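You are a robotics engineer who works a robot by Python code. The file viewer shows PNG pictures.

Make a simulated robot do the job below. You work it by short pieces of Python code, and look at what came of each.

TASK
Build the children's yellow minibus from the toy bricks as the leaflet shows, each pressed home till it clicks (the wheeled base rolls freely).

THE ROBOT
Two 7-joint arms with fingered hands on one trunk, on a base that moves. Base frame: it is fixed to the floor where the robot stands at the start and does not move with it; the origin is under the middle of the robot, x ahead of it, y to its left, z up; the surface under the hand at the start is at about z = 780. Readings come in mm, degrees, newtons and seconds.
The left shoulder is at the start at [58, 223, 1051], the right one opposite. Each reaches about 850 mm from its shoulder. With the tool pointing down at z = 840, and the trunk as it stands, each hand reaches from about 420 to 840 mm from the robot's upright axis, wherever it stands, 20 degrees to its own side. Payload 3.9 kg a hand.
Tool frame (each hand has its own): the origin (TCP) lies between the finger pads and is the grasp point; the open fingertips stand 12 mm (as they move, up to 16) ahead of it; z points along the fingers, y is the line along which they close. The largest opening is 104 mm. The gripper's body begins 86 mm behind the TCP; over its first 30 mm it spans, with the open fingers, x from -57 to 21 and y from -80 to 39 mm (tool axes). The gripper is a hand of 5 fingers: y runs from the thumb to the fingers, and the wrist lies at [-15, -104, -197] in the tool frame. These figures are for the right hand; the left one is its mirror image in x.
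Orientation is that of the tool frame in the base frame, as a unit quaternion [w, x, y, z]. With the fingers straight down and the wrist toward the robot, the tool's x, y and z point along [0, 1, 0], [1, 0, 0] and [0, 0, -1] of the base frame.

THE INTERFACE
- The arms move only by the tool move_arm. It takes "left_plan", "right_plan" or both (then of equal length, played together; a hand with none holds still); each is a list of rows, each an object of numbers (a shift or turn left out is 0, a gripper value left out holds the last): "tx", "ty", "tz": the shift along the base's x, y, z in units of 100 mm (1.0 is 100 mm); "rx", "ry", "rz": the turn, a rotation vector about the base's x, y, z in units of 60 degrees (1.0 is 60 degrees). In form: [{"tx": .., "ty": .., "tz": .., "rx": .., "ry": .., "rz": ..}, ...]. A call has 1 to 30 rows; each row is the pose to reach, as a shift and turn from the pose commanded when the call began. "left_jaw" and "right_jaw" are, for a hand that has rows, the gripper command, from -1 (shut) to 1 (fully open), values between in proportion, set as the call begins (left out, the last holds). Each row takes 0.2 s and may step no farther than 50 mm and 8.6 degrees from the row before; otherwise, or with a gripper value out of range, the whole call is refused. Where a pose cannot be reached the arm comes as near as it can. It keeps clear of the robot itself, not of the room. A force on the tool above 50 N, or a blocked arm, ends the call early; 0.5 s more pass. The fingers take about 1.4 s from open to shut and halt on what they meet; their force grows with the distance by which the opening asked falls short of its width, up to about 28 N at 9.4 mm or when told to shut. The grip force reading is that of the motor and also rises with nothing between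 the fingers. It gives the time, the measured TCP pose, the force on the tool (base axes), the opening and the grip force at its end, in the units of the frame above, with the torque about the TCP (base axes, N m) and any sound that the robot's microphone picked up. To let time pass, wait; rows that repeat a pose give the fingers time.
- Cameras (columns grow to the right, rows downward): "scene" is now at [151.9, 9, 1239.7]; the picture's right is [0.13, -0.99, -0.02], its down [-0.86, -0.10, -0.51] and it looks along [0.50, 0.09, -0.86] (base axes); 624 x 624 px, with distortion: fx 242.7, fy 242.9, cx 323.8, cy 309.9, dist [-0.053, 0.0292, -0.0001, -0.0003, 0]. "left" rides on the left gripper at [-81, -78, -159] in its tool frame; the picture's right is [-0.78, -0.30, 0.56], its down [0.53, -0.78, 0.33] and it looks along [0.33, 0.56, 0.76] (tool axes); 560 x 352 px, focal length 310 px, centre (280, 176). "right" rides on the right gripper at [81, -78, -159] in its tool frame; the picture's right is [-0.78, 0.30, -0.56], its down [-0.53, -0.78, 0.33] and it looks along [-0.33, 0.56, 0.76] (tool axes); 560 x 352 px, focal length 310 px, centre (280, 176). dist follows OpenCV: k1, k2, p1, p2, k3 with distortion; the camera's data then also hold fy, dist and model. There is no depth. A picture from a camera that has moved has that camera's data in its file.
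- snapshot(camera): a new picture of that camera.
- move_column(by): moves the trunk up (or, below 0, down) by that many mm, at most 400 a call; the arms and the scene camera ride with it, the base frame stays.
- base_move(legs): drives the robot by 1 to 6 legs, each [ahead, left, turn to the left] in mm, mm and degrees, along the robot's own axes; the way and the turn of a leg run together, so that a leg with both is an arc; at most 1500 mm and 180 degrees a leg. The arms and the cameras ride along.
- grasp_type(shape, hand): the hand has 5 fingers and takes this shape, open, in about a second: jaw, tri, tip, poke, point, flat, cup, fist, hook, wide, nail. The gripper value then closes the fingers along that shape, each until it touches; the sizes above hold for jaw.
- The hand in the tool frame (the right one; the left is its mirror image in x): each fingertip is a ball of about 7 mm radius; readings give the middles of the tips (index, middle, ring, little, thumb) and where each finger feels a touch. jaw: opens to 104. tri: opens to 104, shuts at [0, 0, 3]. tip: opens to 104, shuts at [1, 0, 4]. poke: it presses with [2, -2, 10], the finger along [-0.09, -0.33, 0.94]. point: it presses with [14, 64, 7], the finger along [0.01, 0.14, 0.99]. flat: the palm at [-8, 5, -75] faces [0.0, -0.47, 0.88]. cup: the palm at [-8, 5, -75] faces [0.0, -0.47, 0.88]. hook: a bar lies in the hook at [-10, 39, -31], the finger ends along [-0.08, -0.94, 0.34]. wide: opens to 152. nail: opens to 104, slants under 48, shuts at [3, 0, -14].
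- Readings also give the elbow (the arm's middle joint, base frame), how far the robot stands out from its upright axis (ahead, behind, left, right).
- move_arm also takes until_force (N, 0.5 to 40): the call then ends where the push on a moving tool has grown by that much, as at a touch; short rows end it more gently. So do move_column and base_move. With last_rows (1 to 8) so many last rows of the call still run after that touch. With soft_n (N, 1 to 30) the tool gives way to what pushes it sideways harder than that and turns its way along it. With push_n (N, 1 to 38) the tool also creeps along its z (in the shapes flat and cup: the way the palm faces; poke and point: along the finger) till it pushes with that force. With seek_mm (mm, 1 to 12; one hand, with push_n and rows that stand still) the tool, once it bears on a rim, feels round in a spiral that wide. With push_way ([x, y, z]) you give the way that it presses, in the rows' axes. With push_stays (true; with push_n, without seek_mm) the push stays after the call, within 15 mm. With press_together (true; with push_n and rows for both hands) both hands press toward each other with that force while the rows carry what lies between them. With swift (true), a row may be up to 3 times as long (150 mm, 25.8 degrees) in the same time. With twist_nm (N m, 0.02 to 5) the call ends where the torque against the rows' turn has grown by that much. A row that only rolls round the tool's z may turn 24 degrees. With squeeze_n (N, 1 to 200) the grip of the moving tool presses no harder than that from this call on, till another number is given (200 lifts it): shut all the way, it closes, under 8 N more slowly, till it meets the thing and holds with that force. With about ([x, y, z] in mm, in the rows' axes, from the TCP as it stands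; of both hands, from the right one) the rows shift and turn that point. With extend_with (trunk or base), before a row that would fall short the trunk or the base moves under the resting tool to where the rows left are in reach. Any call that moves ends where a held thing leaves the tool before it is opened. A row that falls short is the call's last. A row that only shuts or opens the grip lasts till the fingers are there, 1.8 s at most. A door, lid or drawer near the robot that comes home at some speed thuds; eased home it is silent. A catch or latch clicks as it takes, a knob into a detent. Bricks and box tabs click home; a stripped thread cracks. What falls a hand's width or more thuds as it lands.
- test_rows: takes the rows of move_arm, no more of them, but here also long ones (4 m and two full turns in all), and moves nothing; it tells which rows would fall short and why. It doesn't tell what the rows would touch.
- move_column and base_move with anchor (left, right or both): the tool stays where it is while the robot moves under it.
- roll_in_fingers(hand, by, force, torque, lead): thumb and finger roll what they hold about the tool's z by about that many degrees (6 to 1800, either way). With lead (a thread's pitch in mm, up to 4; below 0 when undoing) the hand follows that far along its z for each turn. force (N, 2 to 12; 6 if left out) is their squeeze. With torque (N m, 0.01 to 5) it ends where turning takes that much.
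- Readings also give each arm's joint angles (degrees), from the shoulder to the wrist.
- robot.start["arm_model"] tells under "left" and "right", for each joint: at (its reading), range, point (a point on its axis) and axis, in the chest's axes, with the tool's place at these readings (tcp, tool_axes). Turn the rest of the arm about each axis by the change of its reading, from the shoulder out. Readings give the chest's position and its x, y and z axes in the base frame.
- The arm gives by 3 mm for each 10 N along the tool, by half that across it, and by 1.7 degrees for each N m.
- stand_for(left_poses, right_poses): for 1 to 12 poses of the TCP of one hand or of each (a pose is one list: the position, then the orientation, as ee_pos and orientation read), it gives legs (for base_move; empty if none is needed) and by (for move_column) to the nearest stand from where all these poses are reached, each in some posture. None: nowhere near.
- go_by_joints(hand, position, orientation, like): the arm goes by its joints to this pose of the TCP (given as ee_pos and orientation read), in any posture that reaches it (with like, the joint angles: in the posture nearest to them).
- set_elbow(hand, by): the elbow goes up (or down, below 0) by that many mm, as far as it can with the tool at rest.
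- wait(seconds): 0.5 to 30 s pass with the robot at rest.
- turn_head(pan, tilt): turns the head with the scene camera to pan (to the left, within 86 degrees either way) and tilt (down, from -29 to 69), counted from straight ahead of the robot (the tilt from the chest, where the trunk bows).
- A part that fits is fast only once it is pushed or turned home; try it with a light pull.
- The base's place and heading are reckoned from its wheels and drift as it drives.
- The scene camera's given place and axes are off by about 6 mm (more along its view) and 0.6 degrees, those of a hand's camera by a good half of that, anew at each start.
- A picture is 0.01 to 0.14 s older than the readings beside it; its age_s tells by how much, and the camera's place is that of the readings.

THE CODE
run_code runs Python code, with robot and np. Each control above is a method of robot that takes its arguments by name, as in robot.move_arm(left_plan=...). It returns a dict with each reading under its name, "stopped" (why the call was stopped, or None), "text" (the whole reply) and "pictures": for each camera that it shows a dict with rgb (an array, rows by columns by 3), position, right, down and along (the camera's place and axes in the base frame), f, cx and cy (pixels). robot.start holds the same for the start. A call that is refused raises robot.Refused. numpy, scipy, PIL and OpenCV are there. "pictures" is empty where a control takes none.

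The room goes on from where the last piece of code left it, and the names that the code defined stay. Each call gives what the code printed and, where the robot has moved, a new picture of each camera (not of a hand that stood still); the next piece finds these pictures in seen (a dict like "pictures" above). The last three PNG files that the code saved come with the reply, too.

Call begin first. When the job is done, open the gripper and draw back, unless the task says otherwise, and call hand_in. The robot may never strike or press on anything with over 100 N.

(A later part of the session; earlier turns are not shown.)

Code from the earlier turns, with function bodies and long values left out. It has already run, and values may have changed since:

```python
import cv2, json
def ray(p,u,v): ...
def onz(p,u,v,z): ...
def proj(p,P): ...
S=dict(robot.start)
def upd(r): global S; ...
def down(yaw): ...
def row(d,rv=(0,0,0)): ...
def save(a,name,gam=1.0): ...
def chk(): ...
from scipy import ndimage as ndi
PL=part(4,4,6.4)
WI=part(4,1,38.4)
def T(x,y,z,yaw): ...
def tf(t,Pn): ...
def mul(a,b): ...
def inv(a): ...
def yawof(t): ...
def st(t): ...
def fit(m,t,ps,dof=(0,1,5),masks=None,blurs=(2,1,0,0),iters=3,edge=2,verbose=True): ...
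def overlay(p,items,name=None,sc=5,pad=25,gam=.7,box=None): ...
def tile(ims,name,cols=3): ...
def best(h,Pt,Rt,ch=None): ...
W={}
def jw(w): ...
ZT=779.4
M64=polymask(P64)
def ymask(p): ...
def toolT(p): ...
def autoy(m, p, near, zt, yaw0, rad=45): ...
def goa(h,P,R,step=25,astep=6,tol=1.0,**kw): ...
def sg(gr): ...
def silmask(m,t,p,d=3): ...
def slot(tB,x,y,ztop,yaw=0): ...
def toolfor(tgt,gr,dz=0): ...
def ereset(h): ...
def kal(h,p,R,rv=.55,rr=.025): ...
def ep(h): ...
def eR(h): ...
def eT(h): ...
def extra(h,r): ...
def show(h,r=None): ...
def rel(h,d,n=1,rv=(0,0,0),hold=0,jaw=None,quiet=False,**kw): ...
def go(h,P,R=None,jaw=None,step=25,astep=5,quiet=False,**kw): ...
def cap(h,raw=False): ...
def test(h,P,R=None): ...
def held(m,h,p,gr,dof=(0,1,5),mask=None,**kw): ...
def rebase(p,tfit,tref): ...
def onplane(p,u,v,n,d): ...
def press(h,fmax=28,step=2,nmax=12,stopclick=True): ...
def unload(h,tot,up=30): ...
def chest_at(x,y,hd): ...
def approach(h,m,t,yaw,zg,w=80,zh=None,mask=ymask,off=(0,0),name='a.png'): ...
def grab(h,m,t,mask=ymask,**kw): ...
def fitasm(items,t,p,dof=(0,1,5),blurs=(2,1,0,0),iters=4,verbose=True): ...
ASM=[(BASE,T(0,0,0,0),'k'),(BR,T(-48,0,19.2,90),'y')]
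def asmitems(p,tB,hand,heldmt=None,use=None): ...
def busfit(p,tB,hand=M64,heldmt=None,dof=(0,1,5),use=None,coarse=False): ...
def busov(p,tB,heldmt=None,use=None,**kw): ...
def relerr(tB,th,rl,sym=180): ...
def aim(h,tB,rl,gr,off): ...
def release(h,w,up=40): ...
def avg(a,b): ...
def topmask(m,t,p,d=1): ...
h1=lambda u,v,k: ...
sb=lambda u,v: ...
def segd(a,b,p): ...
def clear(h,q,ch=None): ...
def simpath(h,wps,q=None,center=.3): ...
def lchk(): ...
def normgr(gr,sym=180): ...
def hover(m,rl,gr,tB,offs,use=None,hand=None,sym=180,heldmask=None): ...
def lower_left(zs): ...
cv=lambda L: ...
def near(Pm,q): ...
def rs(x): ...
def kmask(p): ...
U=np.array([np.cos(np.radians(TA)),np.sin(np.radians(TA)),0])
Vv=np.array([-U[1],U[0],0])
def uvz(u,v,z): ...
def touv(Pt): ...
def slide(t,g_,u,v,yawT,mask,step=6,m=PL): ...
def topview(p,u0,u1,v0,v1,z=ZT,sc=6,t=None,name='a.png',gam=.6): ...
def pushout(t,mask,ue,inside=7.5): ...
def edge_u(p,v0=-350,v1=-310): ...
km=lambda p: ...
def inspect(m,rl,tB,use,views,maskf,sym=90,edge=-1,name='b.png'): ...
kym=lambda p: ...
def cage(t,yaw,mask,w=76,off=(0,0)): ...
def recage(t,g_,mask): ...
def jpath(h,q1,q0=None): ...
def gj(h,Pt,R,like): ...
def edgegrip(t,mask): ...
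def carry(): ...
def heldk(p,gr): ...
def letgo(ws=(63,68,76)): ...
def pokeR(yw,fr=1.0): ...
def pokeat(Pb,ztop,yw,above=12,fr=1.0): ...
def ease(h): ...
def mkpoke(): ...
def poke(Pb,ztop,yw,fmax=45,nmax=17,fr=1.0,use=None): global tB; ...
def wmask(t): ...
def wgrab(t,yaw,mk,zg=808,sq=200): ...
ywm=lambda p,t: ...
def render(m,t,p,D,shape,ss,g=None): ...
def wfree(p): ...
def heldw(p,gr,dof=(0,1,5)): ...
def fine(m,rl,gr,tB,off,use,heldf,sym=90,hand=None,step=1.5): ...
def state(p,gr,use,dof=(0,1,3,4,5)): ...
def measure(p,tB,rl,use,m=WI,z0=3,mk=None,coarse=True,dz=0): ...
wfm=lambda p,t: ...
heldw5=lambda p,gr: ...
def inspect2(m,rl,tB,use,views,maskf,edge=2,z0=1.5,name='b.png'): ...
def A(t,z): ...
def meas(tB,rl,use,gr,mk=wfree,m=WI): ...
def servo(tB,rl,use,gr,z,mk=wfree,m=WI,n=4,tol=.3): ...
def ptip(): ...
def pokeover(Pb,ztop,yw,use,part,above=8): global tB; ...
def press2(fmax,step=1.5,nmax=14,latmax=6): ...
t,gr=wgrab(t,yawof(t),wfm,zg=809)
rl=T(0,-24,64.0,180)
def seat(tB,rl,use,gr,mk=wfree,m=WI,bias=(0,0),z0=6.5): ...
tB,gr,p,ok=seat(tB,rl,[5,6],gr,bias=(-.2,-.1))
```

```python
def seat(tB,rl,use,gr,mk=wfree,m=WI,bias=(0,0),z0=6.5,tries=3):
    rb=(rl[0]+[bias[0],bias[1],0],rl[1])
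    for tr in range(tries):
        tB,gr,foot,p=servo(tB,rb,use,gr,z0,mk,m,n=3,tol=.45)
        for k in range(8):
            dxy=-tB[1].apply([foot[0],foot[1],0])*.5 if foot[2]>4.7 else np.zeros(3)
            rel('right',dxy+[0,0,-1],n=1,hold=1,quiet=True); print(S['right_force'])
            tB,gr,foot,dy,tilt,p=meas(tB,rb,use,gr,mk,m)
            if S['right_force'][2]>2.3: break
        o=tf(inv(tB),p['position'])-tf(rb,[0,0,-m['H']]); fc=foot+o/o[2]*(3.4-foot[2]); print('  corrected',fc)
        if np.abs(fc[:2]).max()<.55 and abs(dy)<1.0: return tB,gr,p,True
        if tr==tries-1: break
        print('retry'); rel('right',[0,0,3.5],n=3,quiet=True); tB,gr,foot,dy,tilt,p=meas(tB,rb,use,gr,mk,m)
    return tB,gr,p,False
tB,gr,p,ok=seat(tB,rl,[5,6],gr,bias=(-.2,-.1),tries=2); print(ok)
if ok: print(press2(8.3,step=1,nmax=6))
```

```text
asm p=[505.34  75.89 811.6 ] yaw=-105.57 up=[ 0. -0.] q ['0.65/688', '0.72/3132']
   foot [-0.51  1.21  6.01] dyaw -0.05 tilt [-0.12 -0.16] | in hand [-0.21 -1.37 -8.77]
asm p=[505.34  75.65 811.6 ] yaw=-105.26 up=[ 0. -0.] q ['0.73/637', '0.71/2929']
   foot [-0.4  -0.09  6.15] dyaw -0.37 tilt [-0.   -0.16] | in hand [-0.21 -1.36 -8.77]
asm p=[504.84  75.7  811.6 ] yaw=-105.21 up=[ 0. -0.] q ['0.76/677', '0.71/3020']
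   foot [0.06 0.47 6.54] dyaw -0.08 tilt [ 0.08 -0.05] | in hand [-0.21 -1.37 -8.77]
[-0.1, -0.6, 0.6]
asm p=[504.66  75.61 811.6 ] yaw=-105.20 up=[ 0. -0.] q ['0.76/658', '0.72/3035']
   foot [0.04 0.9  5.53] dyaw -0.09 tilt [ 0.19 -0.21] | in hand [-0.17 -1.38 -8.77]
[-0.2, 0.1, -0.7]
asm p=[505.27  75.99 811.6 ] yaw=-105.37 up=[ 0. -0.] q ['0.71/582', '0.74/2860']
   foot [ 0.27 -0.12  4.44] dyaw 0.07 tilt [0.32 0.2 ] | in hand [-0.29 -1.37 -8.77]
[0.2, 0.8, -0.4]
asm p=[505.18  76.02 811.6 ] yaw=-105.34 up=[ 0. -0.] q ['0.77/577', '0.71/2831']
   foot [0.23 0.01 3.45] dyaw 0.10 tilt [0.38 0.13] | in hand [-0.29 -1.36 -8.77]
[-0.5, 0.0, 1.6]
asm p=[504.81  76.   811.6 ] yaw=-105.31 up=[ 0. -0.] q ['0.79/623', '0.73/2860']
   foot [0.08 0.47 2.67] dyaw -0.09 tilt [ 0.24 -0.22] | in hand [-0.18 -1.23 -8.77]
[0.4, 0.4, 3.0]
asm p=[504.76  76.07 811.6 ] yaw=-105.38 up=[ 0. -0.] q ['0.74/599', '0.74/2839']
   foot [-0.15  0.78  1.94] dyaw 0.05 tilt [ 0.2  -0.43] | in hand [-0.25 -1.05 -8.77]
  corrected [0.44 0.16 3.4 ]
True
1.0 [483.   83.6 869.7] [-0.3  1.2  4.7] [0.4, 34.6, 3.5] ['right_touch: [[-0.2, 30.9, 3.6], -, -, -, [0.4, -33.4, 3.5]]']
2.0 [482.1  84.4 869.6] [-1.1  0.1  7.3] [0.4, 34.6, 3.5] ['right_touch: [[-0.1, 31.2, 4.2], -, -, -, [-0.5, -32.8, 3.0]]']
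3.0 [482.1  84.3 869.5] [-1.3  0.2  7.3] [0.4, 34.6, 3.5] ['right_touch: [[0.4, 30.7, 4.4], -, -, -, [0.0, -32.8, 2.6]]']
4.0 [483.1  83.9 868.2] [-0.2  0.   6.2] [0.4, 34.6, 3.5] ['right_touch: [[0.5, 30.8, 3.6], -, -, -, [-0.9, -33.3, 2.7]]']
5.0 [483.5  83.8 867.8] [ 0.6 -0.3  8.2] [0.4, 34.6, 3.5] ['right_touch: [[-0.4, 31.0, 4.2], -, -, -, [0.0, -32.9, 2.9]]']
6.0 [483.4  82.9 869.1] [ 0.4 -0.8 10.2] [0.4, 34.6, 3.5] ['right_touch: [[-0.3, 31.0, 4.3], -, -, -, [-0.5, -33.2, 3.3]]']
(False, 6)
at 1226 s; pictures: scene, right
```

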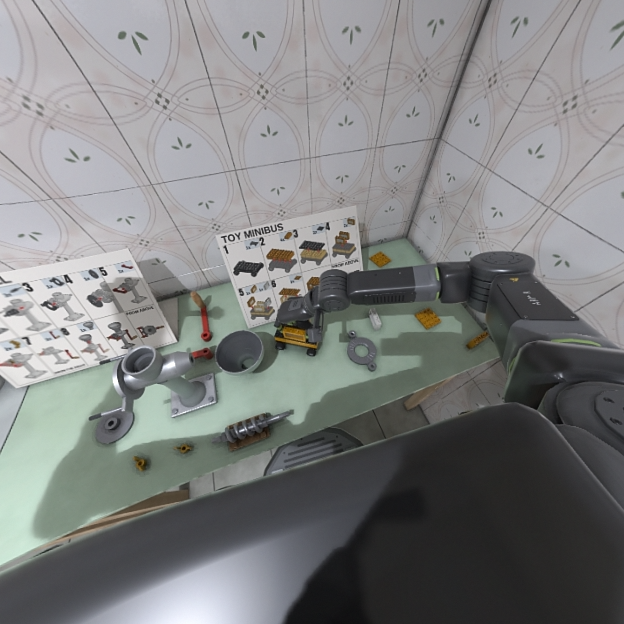

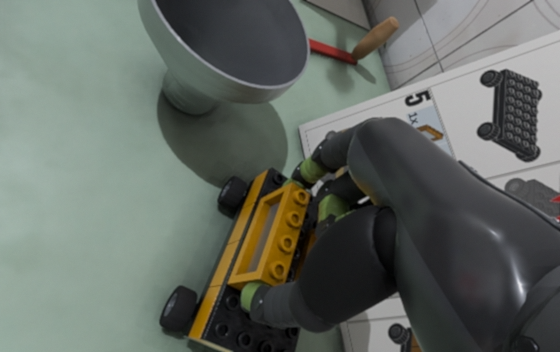

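```python
r=upd(robot.move_arm(right_plan=[row([0,0,0])]*2,right_jaw=-1,squeeze_n=14)); print(extra('right',r),S['right_force'],S['right_fingertips'][0],S['right_fingertips'][4])
if not any('click' in l for l in extra('right',r)): print(press2(13.5,step=1,nmax=6))
```

```text
['right_touch: [[-0.3, 29.6, 3.3], -, -, -, [-0.1, -32.8, 3.2]]'] [0.1, 1.0, 8.7] [-0.3, 34.1, 4.4] [0.1, -38.0, 2.9]
1.0 [483.1  82.8 868.7] [ 0.7 -0.6  9.9] [-0.3, 34.1, 4.4] ['right_touch: [[0.1, 29.8, 3.8], -, -, -, [0.1, -32.9, 3.8]]']
2.0 [481.7  84.2 865.9] [0.4 0.3 8.9] [-0.3, 34.1, 4.4] ['right_touch: [[0.4, 29.5, 4.2], -, -, -, [0.0, -32.5, 2.3]]']
3.0 [483.4  84.6 866.1] [1.1 0.1 9.9] [-0.3, 34.1, 4.4] ['right_touch: [[0.2, 30.3, 4.7], -, -, -, [-0.1, -33.0, 2.5]]']
4.0 [482.7  83.9 864.3] [ 1.2  0.2 10.9] [-0.3, 34.1, 4.4] ['heard: click', 'right_touch: [[0.0, 29.8, 4.1], -, -, -, [0.2, -33.1, 3.0]]']
(True, 4)
at 1229 s; pictures: scene, right
```

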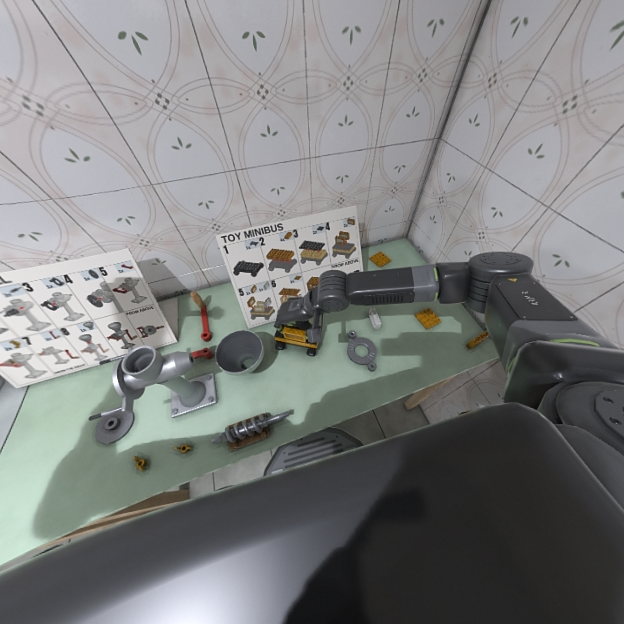

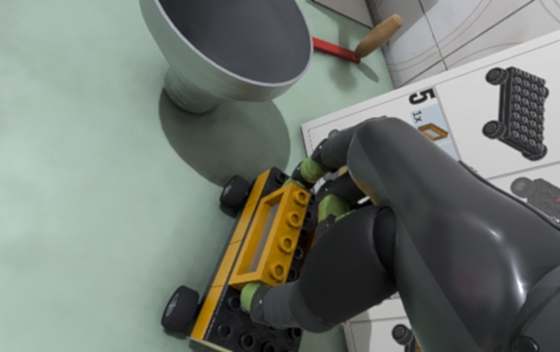

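```python
def wrelease():
    ease('right')
    for w in (60,66,78): rel('right',[0,0,0],hold=1,jaw=jw(w),quiet=True)
    rel('right',[0,0,30],n=9,quiet=True); rel('right',[0,0,10],n=2,jaw=jw(84),quiet=True)
wrelease()
tB,t=inspect2(WI,rl,tB,[5,6,7],[([10,15,105],90),([35,0,105],20)],wfree,z0=0.5)
ASM.append((WI,rl,'y'))
for yw in (-73,-60,17,107): print(yw,best('right',[455,-459,809],down(yw)))
```

```text
right est [481.27  82.94 865.67] read [480.5  82.3 865.7] yaw 74.3 F [1.1, 0.3, 0.0] T [0.05, -0.02, -0.02] w 57.2 gf 13.5 t 1230.5
asm p=[503.06  73.58 811.3 ] yaw=-106.43 up=[ 0. -0.] q ['0.79/1611', '0.75/5290', '0.73/3509']
asm p=[503.34  73.88 811.37] yaw=-106.58 up=[ 0. -0.] q ['0.76/3618', '0.79/2745', '0.65/3464']
 level fit [-0.12  0.16  0.23] dyaw -0.03
fit p=[ -0.13 -24.    64.22] yaw=179.92 up=[-0.21 -0.62] q ['0.83', '0.82']
 6dof [-0.13  0.    0.22]
-73 (array([  6.32,  80.9 , -50.22, 104.07,  30.16, -71.3 , 130.53]), np.float64(1.898289193740685e-13), np.float64(39.926562293106414), array([ 220.46, -496.17, 1201.91]))
-60 (array([-22.37,  32.52,  21.39, 105.9 ,   3.53, -76.85,  67.  ]), np.float64(2.4396203175881025e-13), np.float64(38.10029652215847), array([  86.78, -384.02, 1007.77]))
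17 (array([ 11.33,  93.41, -71.96,  91.42,  58.85,   8.93,  28.54]), np.float64(3.536979619855965e-13), np.float64(52.58374271928869), array([ 208.16, -505.92, 1268.79]))
107 (array([   9.9 ,   65.19,  -22.05,   53.11,  106.83,  -88.96, -128.39]), np.float64(2.816098567527864e-13), np.float64(26.044268798803458), array([ 237.21, -465.26, 1128.05]))
at 1242 s; pictures: scene, right, b.png
```

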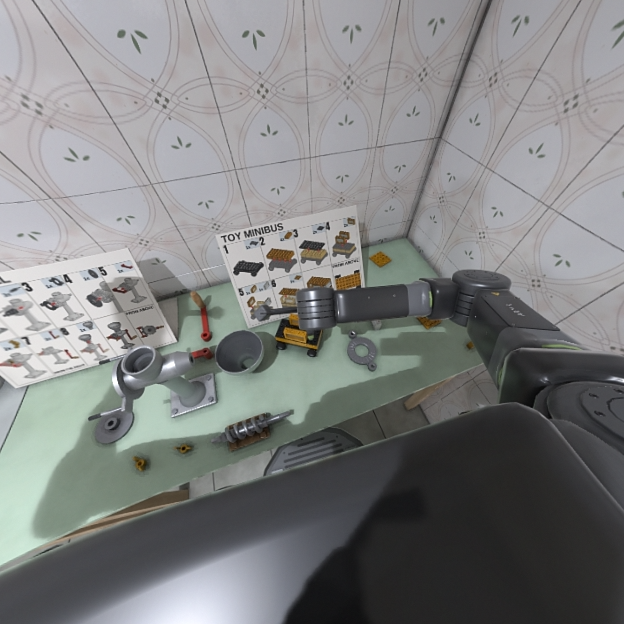

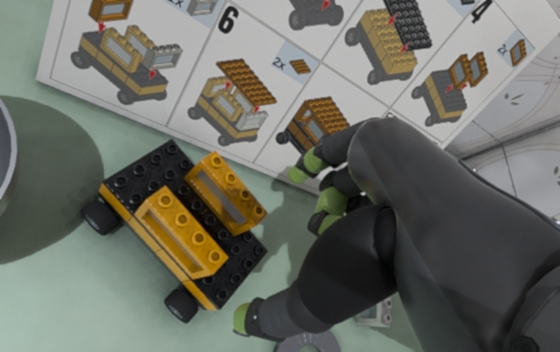

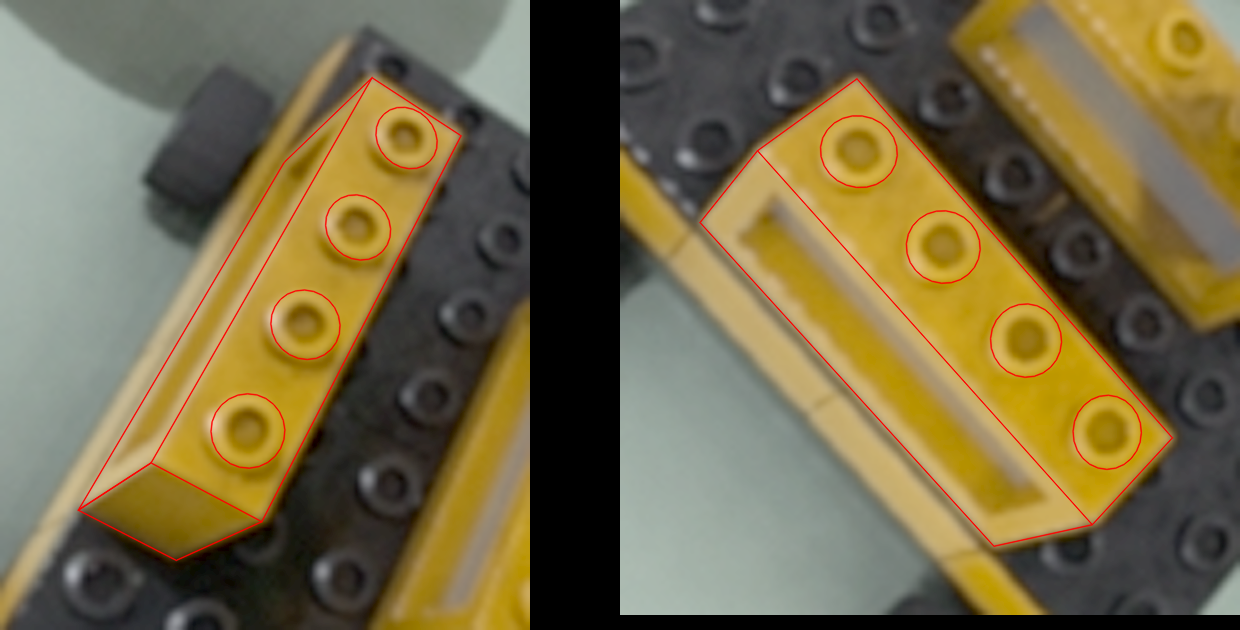

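```python
go('right',[490,-40,930],down(0),step=15,quiet=True)
go('right',uvz(400,-350,910),down(-25),step=20,quiet=True); print(S['right_joint angles'])
print(test('right',uvz(330,-510,880),down(-65)))
go('right',uvz(330,-510,880),down(-65),step=15,astep=4); print(S['right_joint angles']); chk()
p=cap('right'); save(cv2.resize(p['rgb'],None,fx=2.5,fy=2.5,interpolation=cv2.INTER_CUBIC),'a.png',gam=.7)
```

```text
[44.8, 71.9, -76.7, 131.8, 22.7, -84.7, 104.9]
every row is in reach
right est [ 459.89 -393.97  879.85] read [ 459.4 -393.5  879.8] yaw -65.1 F [-0.1, -0.5, 0.6] T [0.04, 0.0, -0.02] w 83.5 gf 0.1 t 1249.2
[36.6, 85.8, -74.0, 120.5, 33.6, -81.6, 129.0]
  elbow [234.2, -502.0, 1233.3] wall 96
at 1249 s; pictures: scene, right, a.png
```

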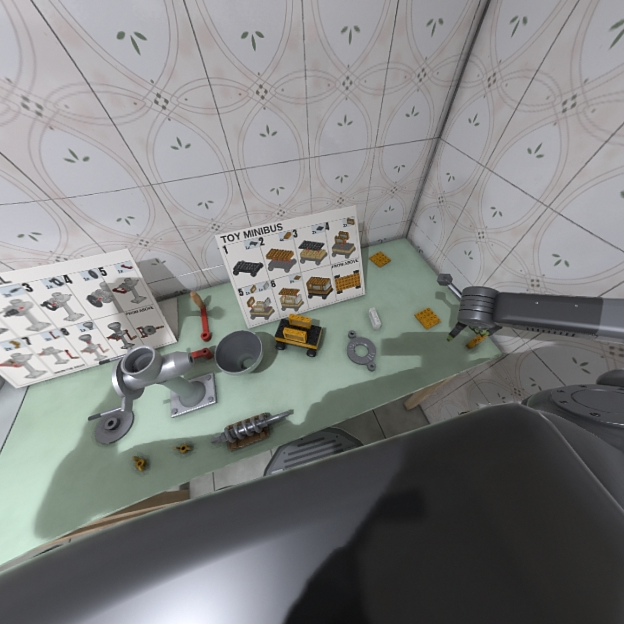

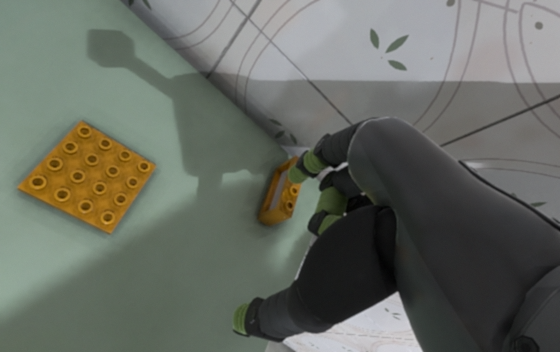

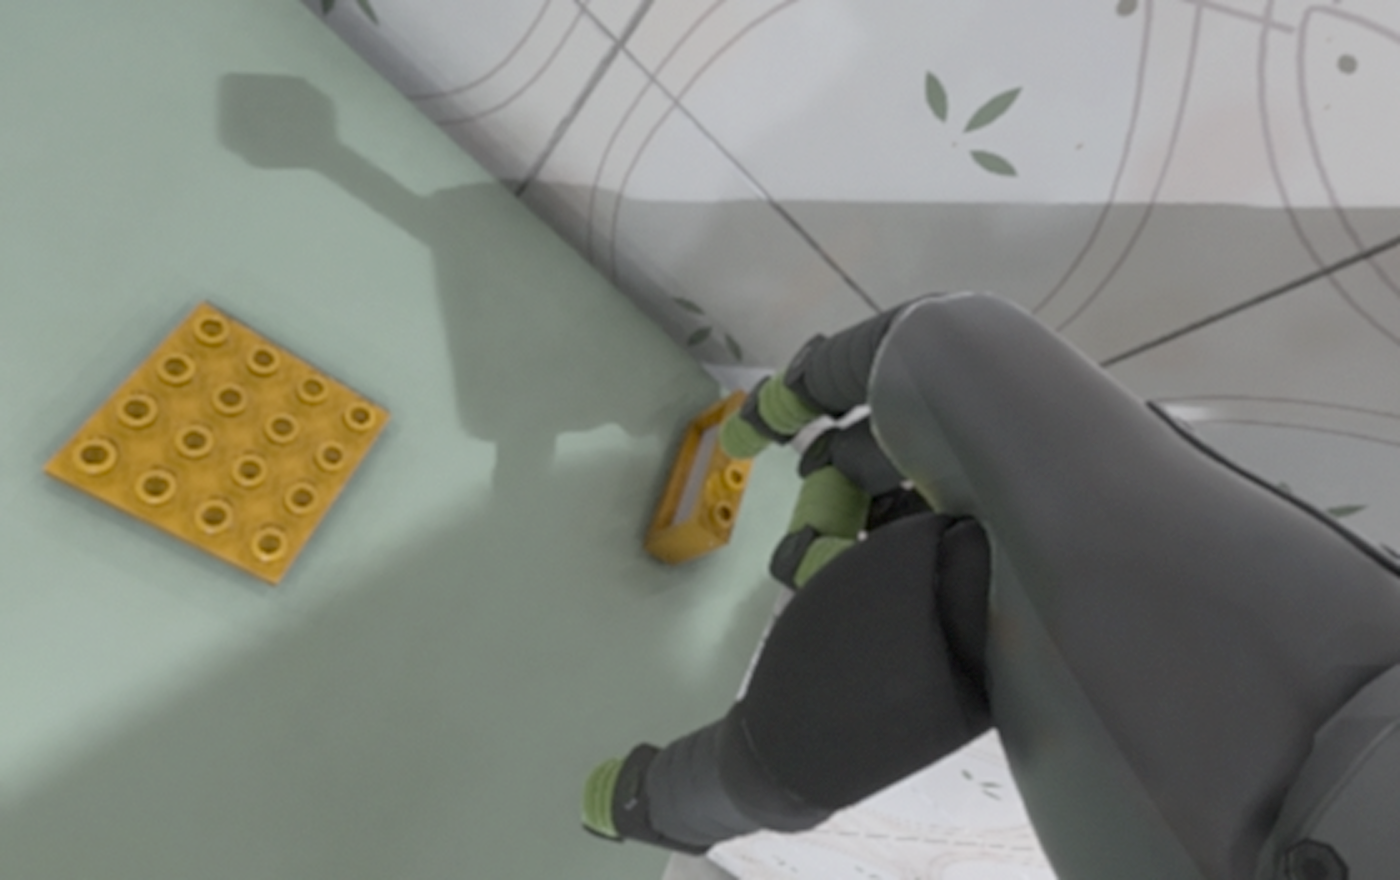

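```python
a=onz(p,735/2.5,476/2.5,822.3); b=onz(p,723/2.5,513/2.5,822.3); c=b+(a-b)/np.linalg.norm(a-b)*24; print(a,b,np.linalg.norm(a-b))
t=T(c[0],c[1],817.8,np.degrees(np.arctan2(*(a-b)[1::-1]))); print(st(t),touv(t[0]))
W['yp1']=fit(PL,W['yp1'],p,masks=[ymask(p)],blurs=(4,3,2,1,0))
go('right',uvz(295,-535,865),down(-62),step=10,until_force=4,quiet=True)
p=cap('right'); t=fit(WI,t,p,masks=[wfree(p)],blurs=(4,3,2,1,0,0)); print(touv(t[0]),touv(tf(t,[32,0,0])))
overlay(p,[(WI,t)],'a.png',sc=5,pad=60)
```

```text
[ 462.12 -473.48  822.3 ] [ 455.1  -458.85  822.3 ] 16.232587322691558
p=[ 465.47 -480.49  817.8 ] yaw=-64.39 up=[ 0. -0.] [ 309.84 -592.9   817.8 ]
fit p=[ 564.06 -355.23  785.8 ] yaw=25.00 up=[0. 0.] q ['0.84']
fit p=[ 465.67 -479.26  817.8 ] yaw=-63.39 up=[ 0. -0.] q ['0.91']
[ 310.38 -591.78  817.8 ] [ 315.99 -623.29  817.8 ]
at 1252 s; pictures: scene, right, a.png
```

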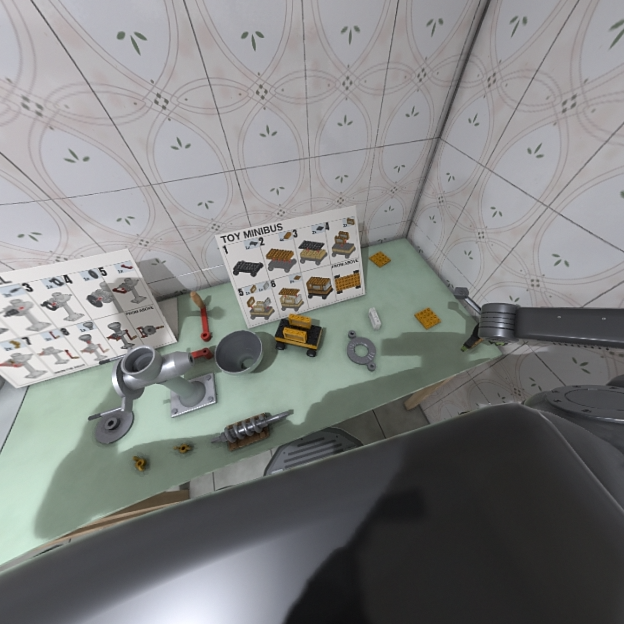

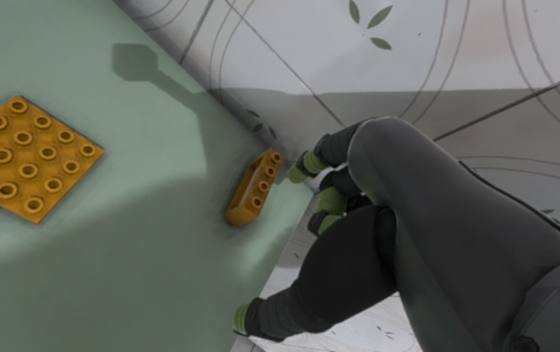

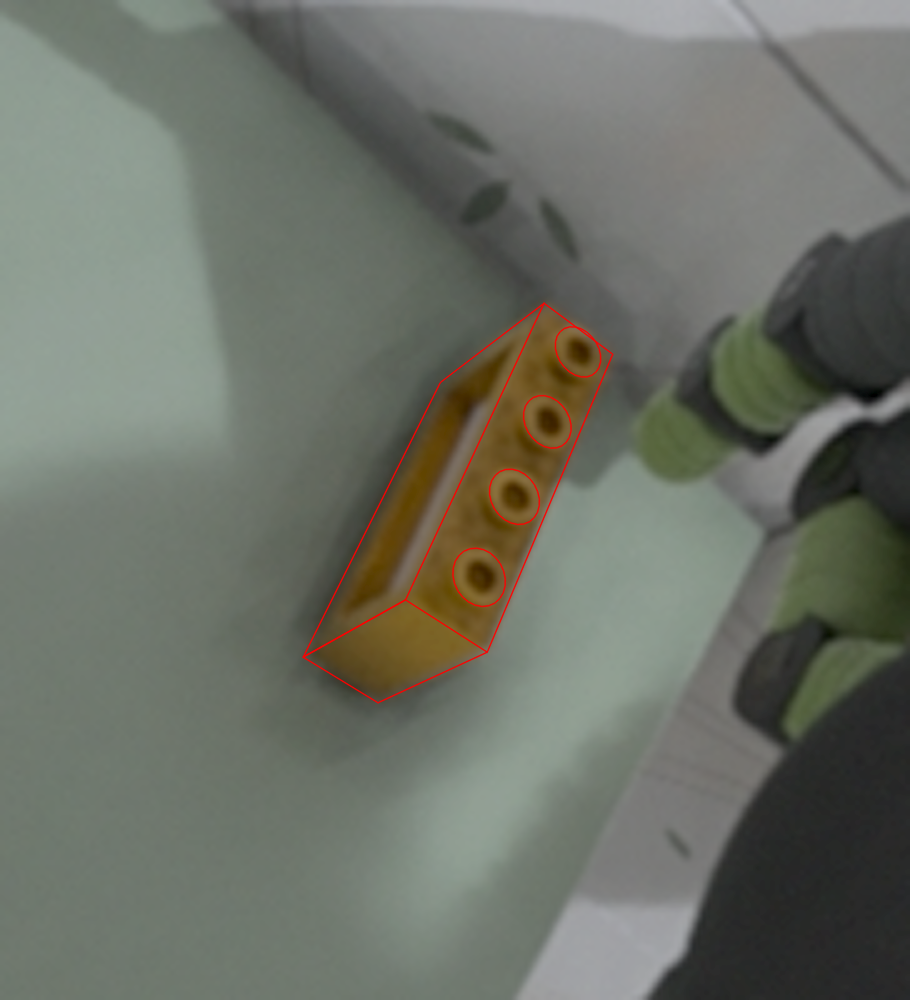

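```python
W['w2']=t
pA=p
go('right',uvz(360,-545,870),down(-62),step=12,until_force=4,quiet=True)
pB=cap('right')
# match wall texture by plane sweep
def onv(p,uu,vv,v0):
    d=ray(p,uu,vv); o=p['position']; s=(v0-touv(o)[1])/(d@Vv); return o+s*d
gA=cv2.GaussianBlur(pA['rgb'].mean(-1).astype('f4'),(0,0),.8); gB=cv2.GaussianBlur(pB['rgb'].mean(-1).astype('f4'),(0,0),.8)
gA=gA-cv2.GaussianBlur(gA,(0,0),4); gB=gB-cv2.GaussianBlur(gB,(0,0),4)
res=[]
for v0 in np.arange(-690,-635,1.5):
    us,zs=np.meshgrid(np.arange(300,420,.7),np.arange(790,870,.7)); P3=np.array([uvz(0,0,0)])+us.ravel()[:,None]*U+v0*Vv+zs.ravel()[:,None]*np.array([0,0,1.])
    a=proj(pA,P3); b=proj(pB,P3); ok=(a[:,1]>2)&(a[:,1]<112)&(b[:,1]>2)&(b[:,1]<112)&(a[:,0]>2)&(b[:,0]>2)&(a[:,0]<550)&(b[:,0]<550)
    ia=ndi.map_coordinates(gA,a[ok].T[::-1],order=1); ib=ndi.map_coordinates(gB,b[ok].T[::-1],order=1); res.append((v0,ok.sum(),np.corrcoef(ia,ib)[0,1]))
print(np.round(sorted(res,key=lambda r:-r[2])[:5],2))
print(touv(onz(pA,206,88,ZT)),touv(onz(pA,150,34,ZT)))
```

```text
[[-666.   3245.      0.79]
 [-664.5  3097.      0.79]
 [-667.5  3399.      0.75]
 [-663.   2951.      0.75]
 [-669.   3553.      0.67]]
[ 402.86 -652.59  779.4 ] [ 471.57 -651.99  779.4 ]
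at 1255 s; pictures: scene, right
```

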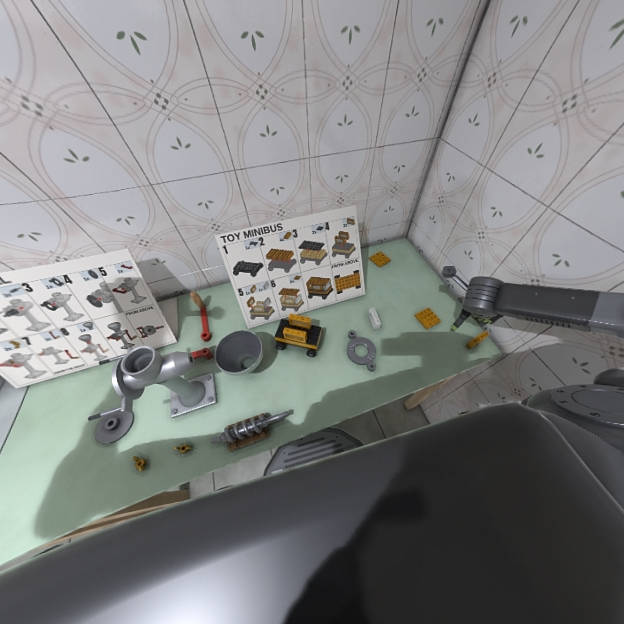

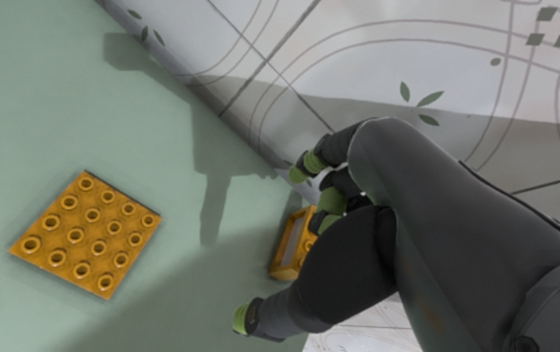

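```python
rel('right',[0,0,0],hold=2,jaw=jw(78),quiet=True)
go('right',np.r_[t[0][:2],850],down(yawof(t)),step=8,until_force=3); chk(); print(S['right_joint angles'])
t,gr=wgrab(t,yawof(t),wfm,zg=809)
```

```text
right est [ 465.47 -479.49  849.88] read [ 465.  -480.   849.6] yaw -63.3 F [-0.5, -0.1, 1.4] T [0.03, 0.0, 0.01] w 78.3 gf 0.1 t 1259.3
  elbow [216.4, -510.7, 1253.6] wall 93
[31.1, 90.5, -75.7, 108.2, 31.2, -62.8, 124.7]
fit p=[ 465.83 -480.37  817.8 ] yaw=-63.12 up=[ 0. -0.] q ['0.81']
right est [ 465.68 -480.61  809.31] read [ 466.1 -481.   810.4] yaw -63.1 F [0.6, 0.0, 0.3] T [0.03, 0.04, 0.0] w 78.3 gf 0.1 t 1263.2
fit p=[ 465.95 -480.83  817.8 ] yaw=-63.27 up=[ 0. -0.] q ['0.83']
in tool: p=[ 0.17  0.43 -8.62] xaxis=[-0.  1. -0.] up=[-0.08 -0.14]
[[0.0, 41.8, 3.7], [-8.5, -4.4, -47.1], [-24.9, -6.8, -55.7], [-35.5, -7.5, -61.3], [-0.1, -43.2, 2.9]]
fit p=[ 466.36 -481.35  817.8 ] yaw=-63.38 up=[ 0. -0.] q ['0.81']
in tool: p=[ 0.26  0.81 -8.65] xaxis=[-0.  1.  0.] up=[0.01 0.12]
right est [ 465.77 -480.76  809.15] read [ 466.7 -481.1  808.9] yaw -63.2 F [-0.7, -0.2, 0.1] T [-0.01, 0.0, 0.01] w 59.4 gf 5.8 t 1266.7
      ['right_touch: [[0.6, 30.7, 3.9], -, -, -, [0.8, -32.4, 3.7]]']
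[[-1.0, 35.6, 3.7], [-8.7, -2.5, -55.7], [-25.2, -7.2, -62.9], [-35.4, -7.6, -67.9], [0.5, -38.8, 2.9]]
fit p=[ 465.29 -479.87  817.8 ] yaw=-62.89 up=[ 0. -0.] q ['0.81']
in tool: p=[-0.02 -1.   -8.66] xaxis=[0.01 1.   0.  ] up=[0.01 0.12]
at 1267 s; pictures: scene, right, a.png
```

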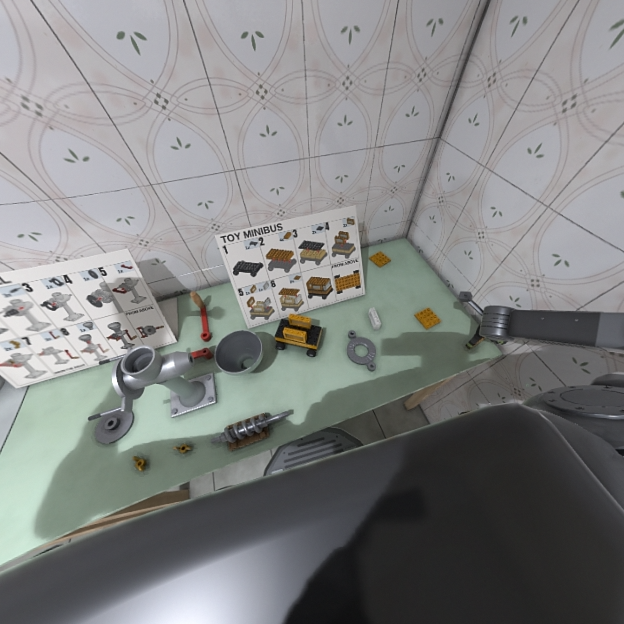

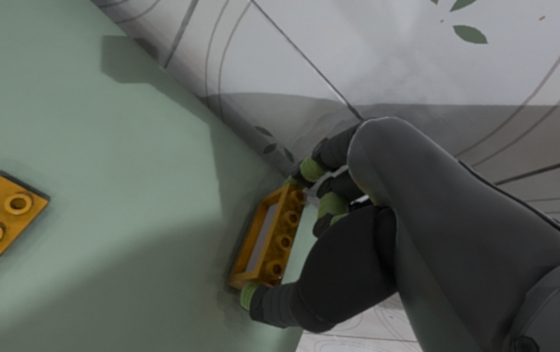

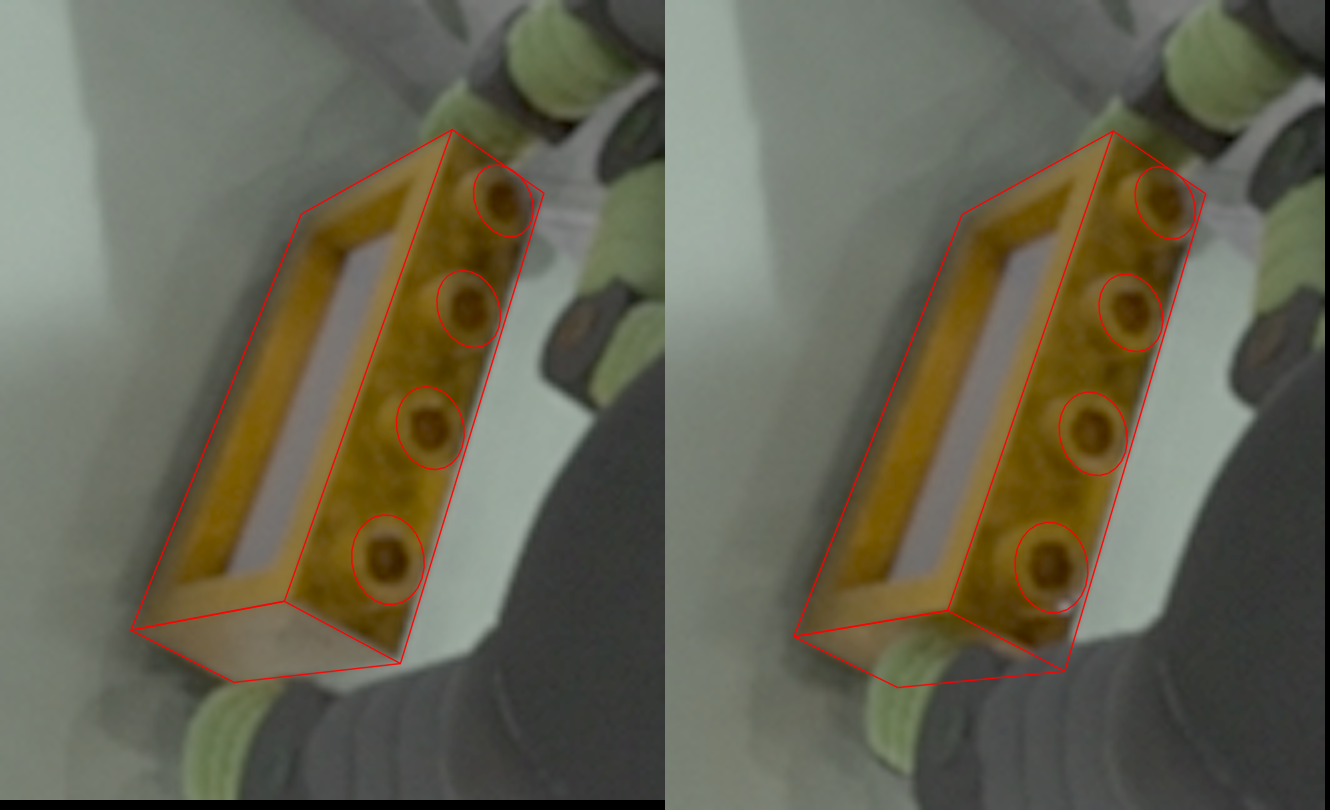

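```python
rel('right',[0,0,0],hold=2,jaw=-1,squeeze_n=10,quiet=True)
rel('right',[0,0,12]+Vv*3,n=6,quiet=True); go('right',uvz(330,-530,860),step=8,quiet=True)
W.pop('w2',None); rl=T(-56,0,64.0,90)
go('right',uvz(400,-350,915),down(-25),step=14,astep=3,quiet=True); print(S['right_joint angles'])
go('right',[490,-40,925],down(-16),step=14,astep=3,quiet=True); print(S['right_joint angles'])
p=cap('right'); th,gr=heldw5(p,gr)
Pa,Ra=aim('right',tB,rl,gr,[0,0,55]); print(Pa,test('right',Pa,Ra),test('right',*aim('right',tB,rl,gr,[0,0,0])))
go('right',*aim('right',tB,rl,gr,[70,0,55]),step=12,astep=3,quiet=True)
p=cap('right'); tB=busfit(p,tB,heldmt=(WI,mul(toolT(p),gr)),use=[5,6,7,8]); im1=busov(p,tB,(WI,mul(toolT(p),gr)),use=[5,6,7,8],sc=3)
go('right',*aim('right',tB,rl,gr,[0,0,55]),step=10,astep=3); print(S['right_joint angles'])
p=cap('right'); im2=busov(p,tB,(WI,mul(toolT(p),gr)),use=[1,5,7,8],sc=3); tile([im1,im2],'a.png')
```

```text
[41.8, 71.8, -71.9, 132.6, 23.9, -86.5, 103.5]
[49.3, 37.9, -74.4, 123.8, 20.9, -107.0, 99.5]
held in tool: p=[ 0.23 -1.63 -8.66] xaxis=[-0.01  1.   -0.01] up=[-0.26 -0.27]
[520.77 126.86 921.94] every row is in reach every row is in reach
asm p=[502.09  74.32 811.6 ] yaw=-106.77 up=[ 0. -0.] q ['0.67/4534', '0.69/636', '0.78/2678', '0.79/3201']
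right est [519.97 126.93 922.66] read [520.5 126.3 924.1] yaw -16.3 F [-0.5, 0.5, -0.1] T [-0.01, 0.01, 0.02] w 58.2 gf 10.5 t 1283.6
      ['right_touch: [[-1.0, 31.5, 3.9], -, -, -, [0.1, -33.7, 2.8]]']
[55.8, 8.5, -76.2, 94.4, 19.9, -108.0, 98.5]
at 1284 s; pictures: scene, right, a.png
```

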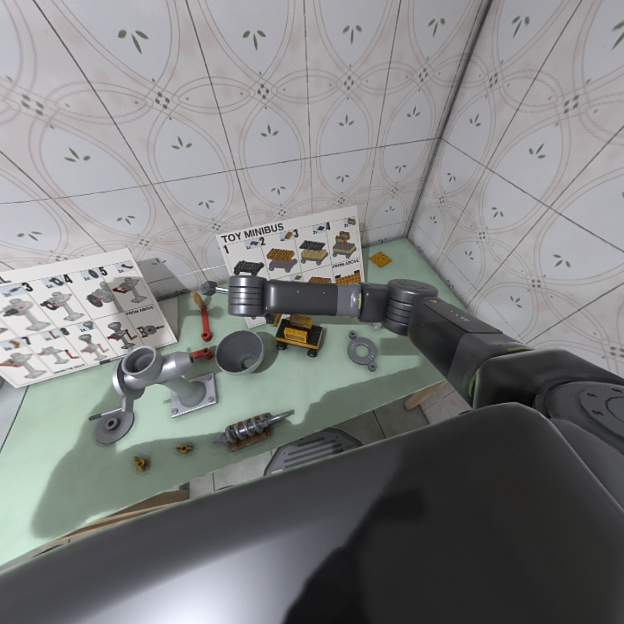

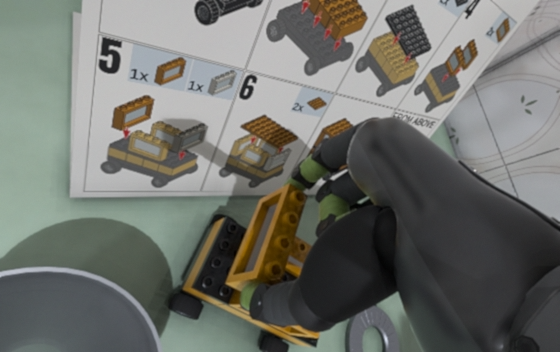

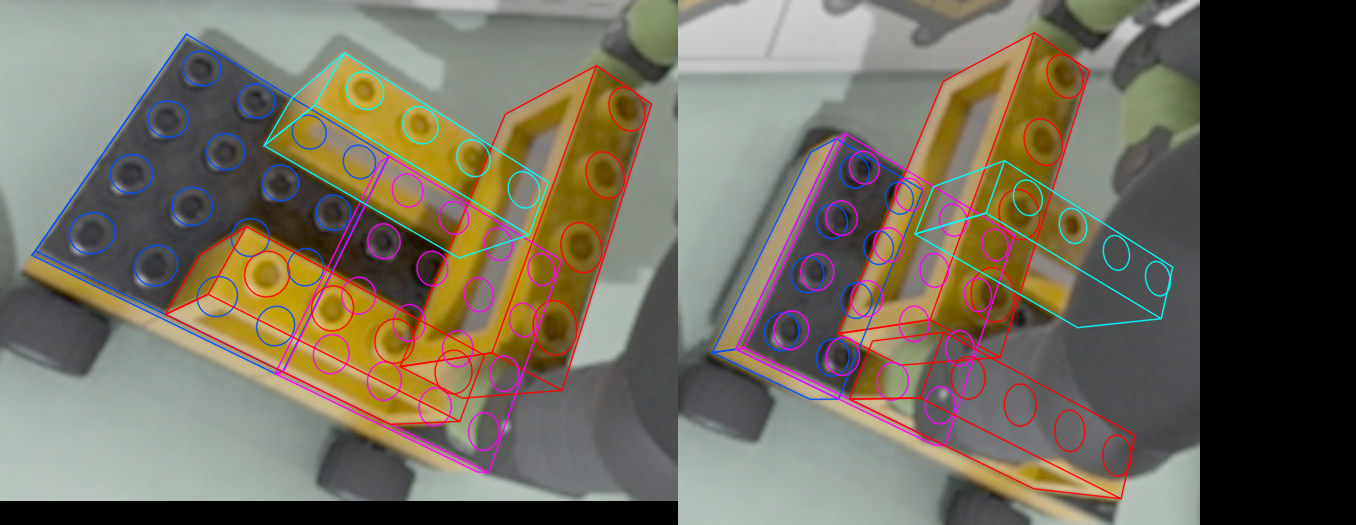

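```python
USE=[1,2,3,5,7,8]
for z in (40,28,20):
    go('right',*aim('right',tB,rl,gr,[0,0,z]),step=5,astep=2,until_force=3,quiet=True)
    tB,gr,foot,dy,tilt,p=meas(tB,rl,USE,gr)
    ts=busfit(p,tB,heldmt=(WI,mul(toolT(p),gr)),use=[5]); 
    hm=M64&~silmask(WI,mul(tB,(rl[0]+[0,0,5],rl[1])),p,3)&~silmask(WI,mul(tB,(rl[0]+[12,0,5],rl[1])),p,3)
    te=busfit(p,tB,hand=hm,heldmt=(WI,mul(toolT(p),gr)),use=USE)
    print('z',z,'edge fit vs full',st(mul(inv(tB),te)),'| plate only',st(mul(inv(tB),ts)))
save(busov(p,tB,(WI,mul(toolT(p),gr)),use=[1,5,8],sc=5),'a.png')
```

```text
asm p=[501.77  73.92 811.6 ] yaw=-106.88 up=[ 0. -0.] q ['0.94/610', '0.86/1639', '0.86/307']
   foot [ 0.4   0.07 39.78] dyaw 0.68 tilt [-0.38  0.2 ] | in hand [-0.19 -1.38 -8.66]
asm p=[501.59  73.78 811.6 ] yaw=-106.87 up=[ 0. -0.] q ['0.88/1627']
asm p=[501.79  74.05 811.6 ] yaw=-106.92 up=[ 0. -0.] q ['0.94/708', '0.87/307']
z 40 edge fit vs full p=[-0.13 -0.02  0.  ] yaw=-0.04 up=[ 0. -0.] | plate only p=[ 0.19 -0.14  0.  ] yaw=0.01 up=[0. 0.]
asm p=[501.8  74.2 811.6] yaw=-106.72 up=[ 0. -0.] q ['0.94/746', '0.84/1242', '0.87/382']
   foot [ 0.11 -0.11 27.82] dyaw -0.28 tilt [ 0.07 -0.05] | in hand [-0.16 -1.46 -8.66]
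asm p=[501.32  73.94 811.6 ] yaw=-106.73 up=[ 0. -0.] q ['0.86/1221']
asm p=[501.82  74.31 811.6 ] yaw=-106.74 up=[ 0. -0.] q ['0.94/753', '0.88/382']
z 28 edge fit vs full p=[-0.11 -0.02  0.  ] yaw=-0.01 up=[ 0. -0.] | plate only p=[ 0.39 -0.39  0.  ] yaw=-0.01 up=[ 0. -0.]
asm p=[502.01  73.79 811.6 ] yaw=-106.65 up=[ 0. -0.] q ['0.94/702', '0.89/961', '0.82/429']
   foot [-0.1  -0.18 20.01] dyaw -0.16 tilt [-0.03  0.04] | in hand [-0.13 -1.48 -8.66]
asm p=[502.07  73.27 811.6 ] yaw=-106.56 up=[ 0. -0.] q ['0.92/897']
asm p=[502.12  73.92 811.6 ] yaw=-106.60 up=[ 0. -0.] q ['0.94/759', '0.96/163', '0.87/274']
z 20 edge fit vs full p=[-0.15  0.06  0.  ] yaw=0.05 up=[0. 0.] | plate only p=[0.48 0.2  0.  ] yaw=0.09 up=[0. 0.]
at 1287 s; pictures: scene, right, a.png
```

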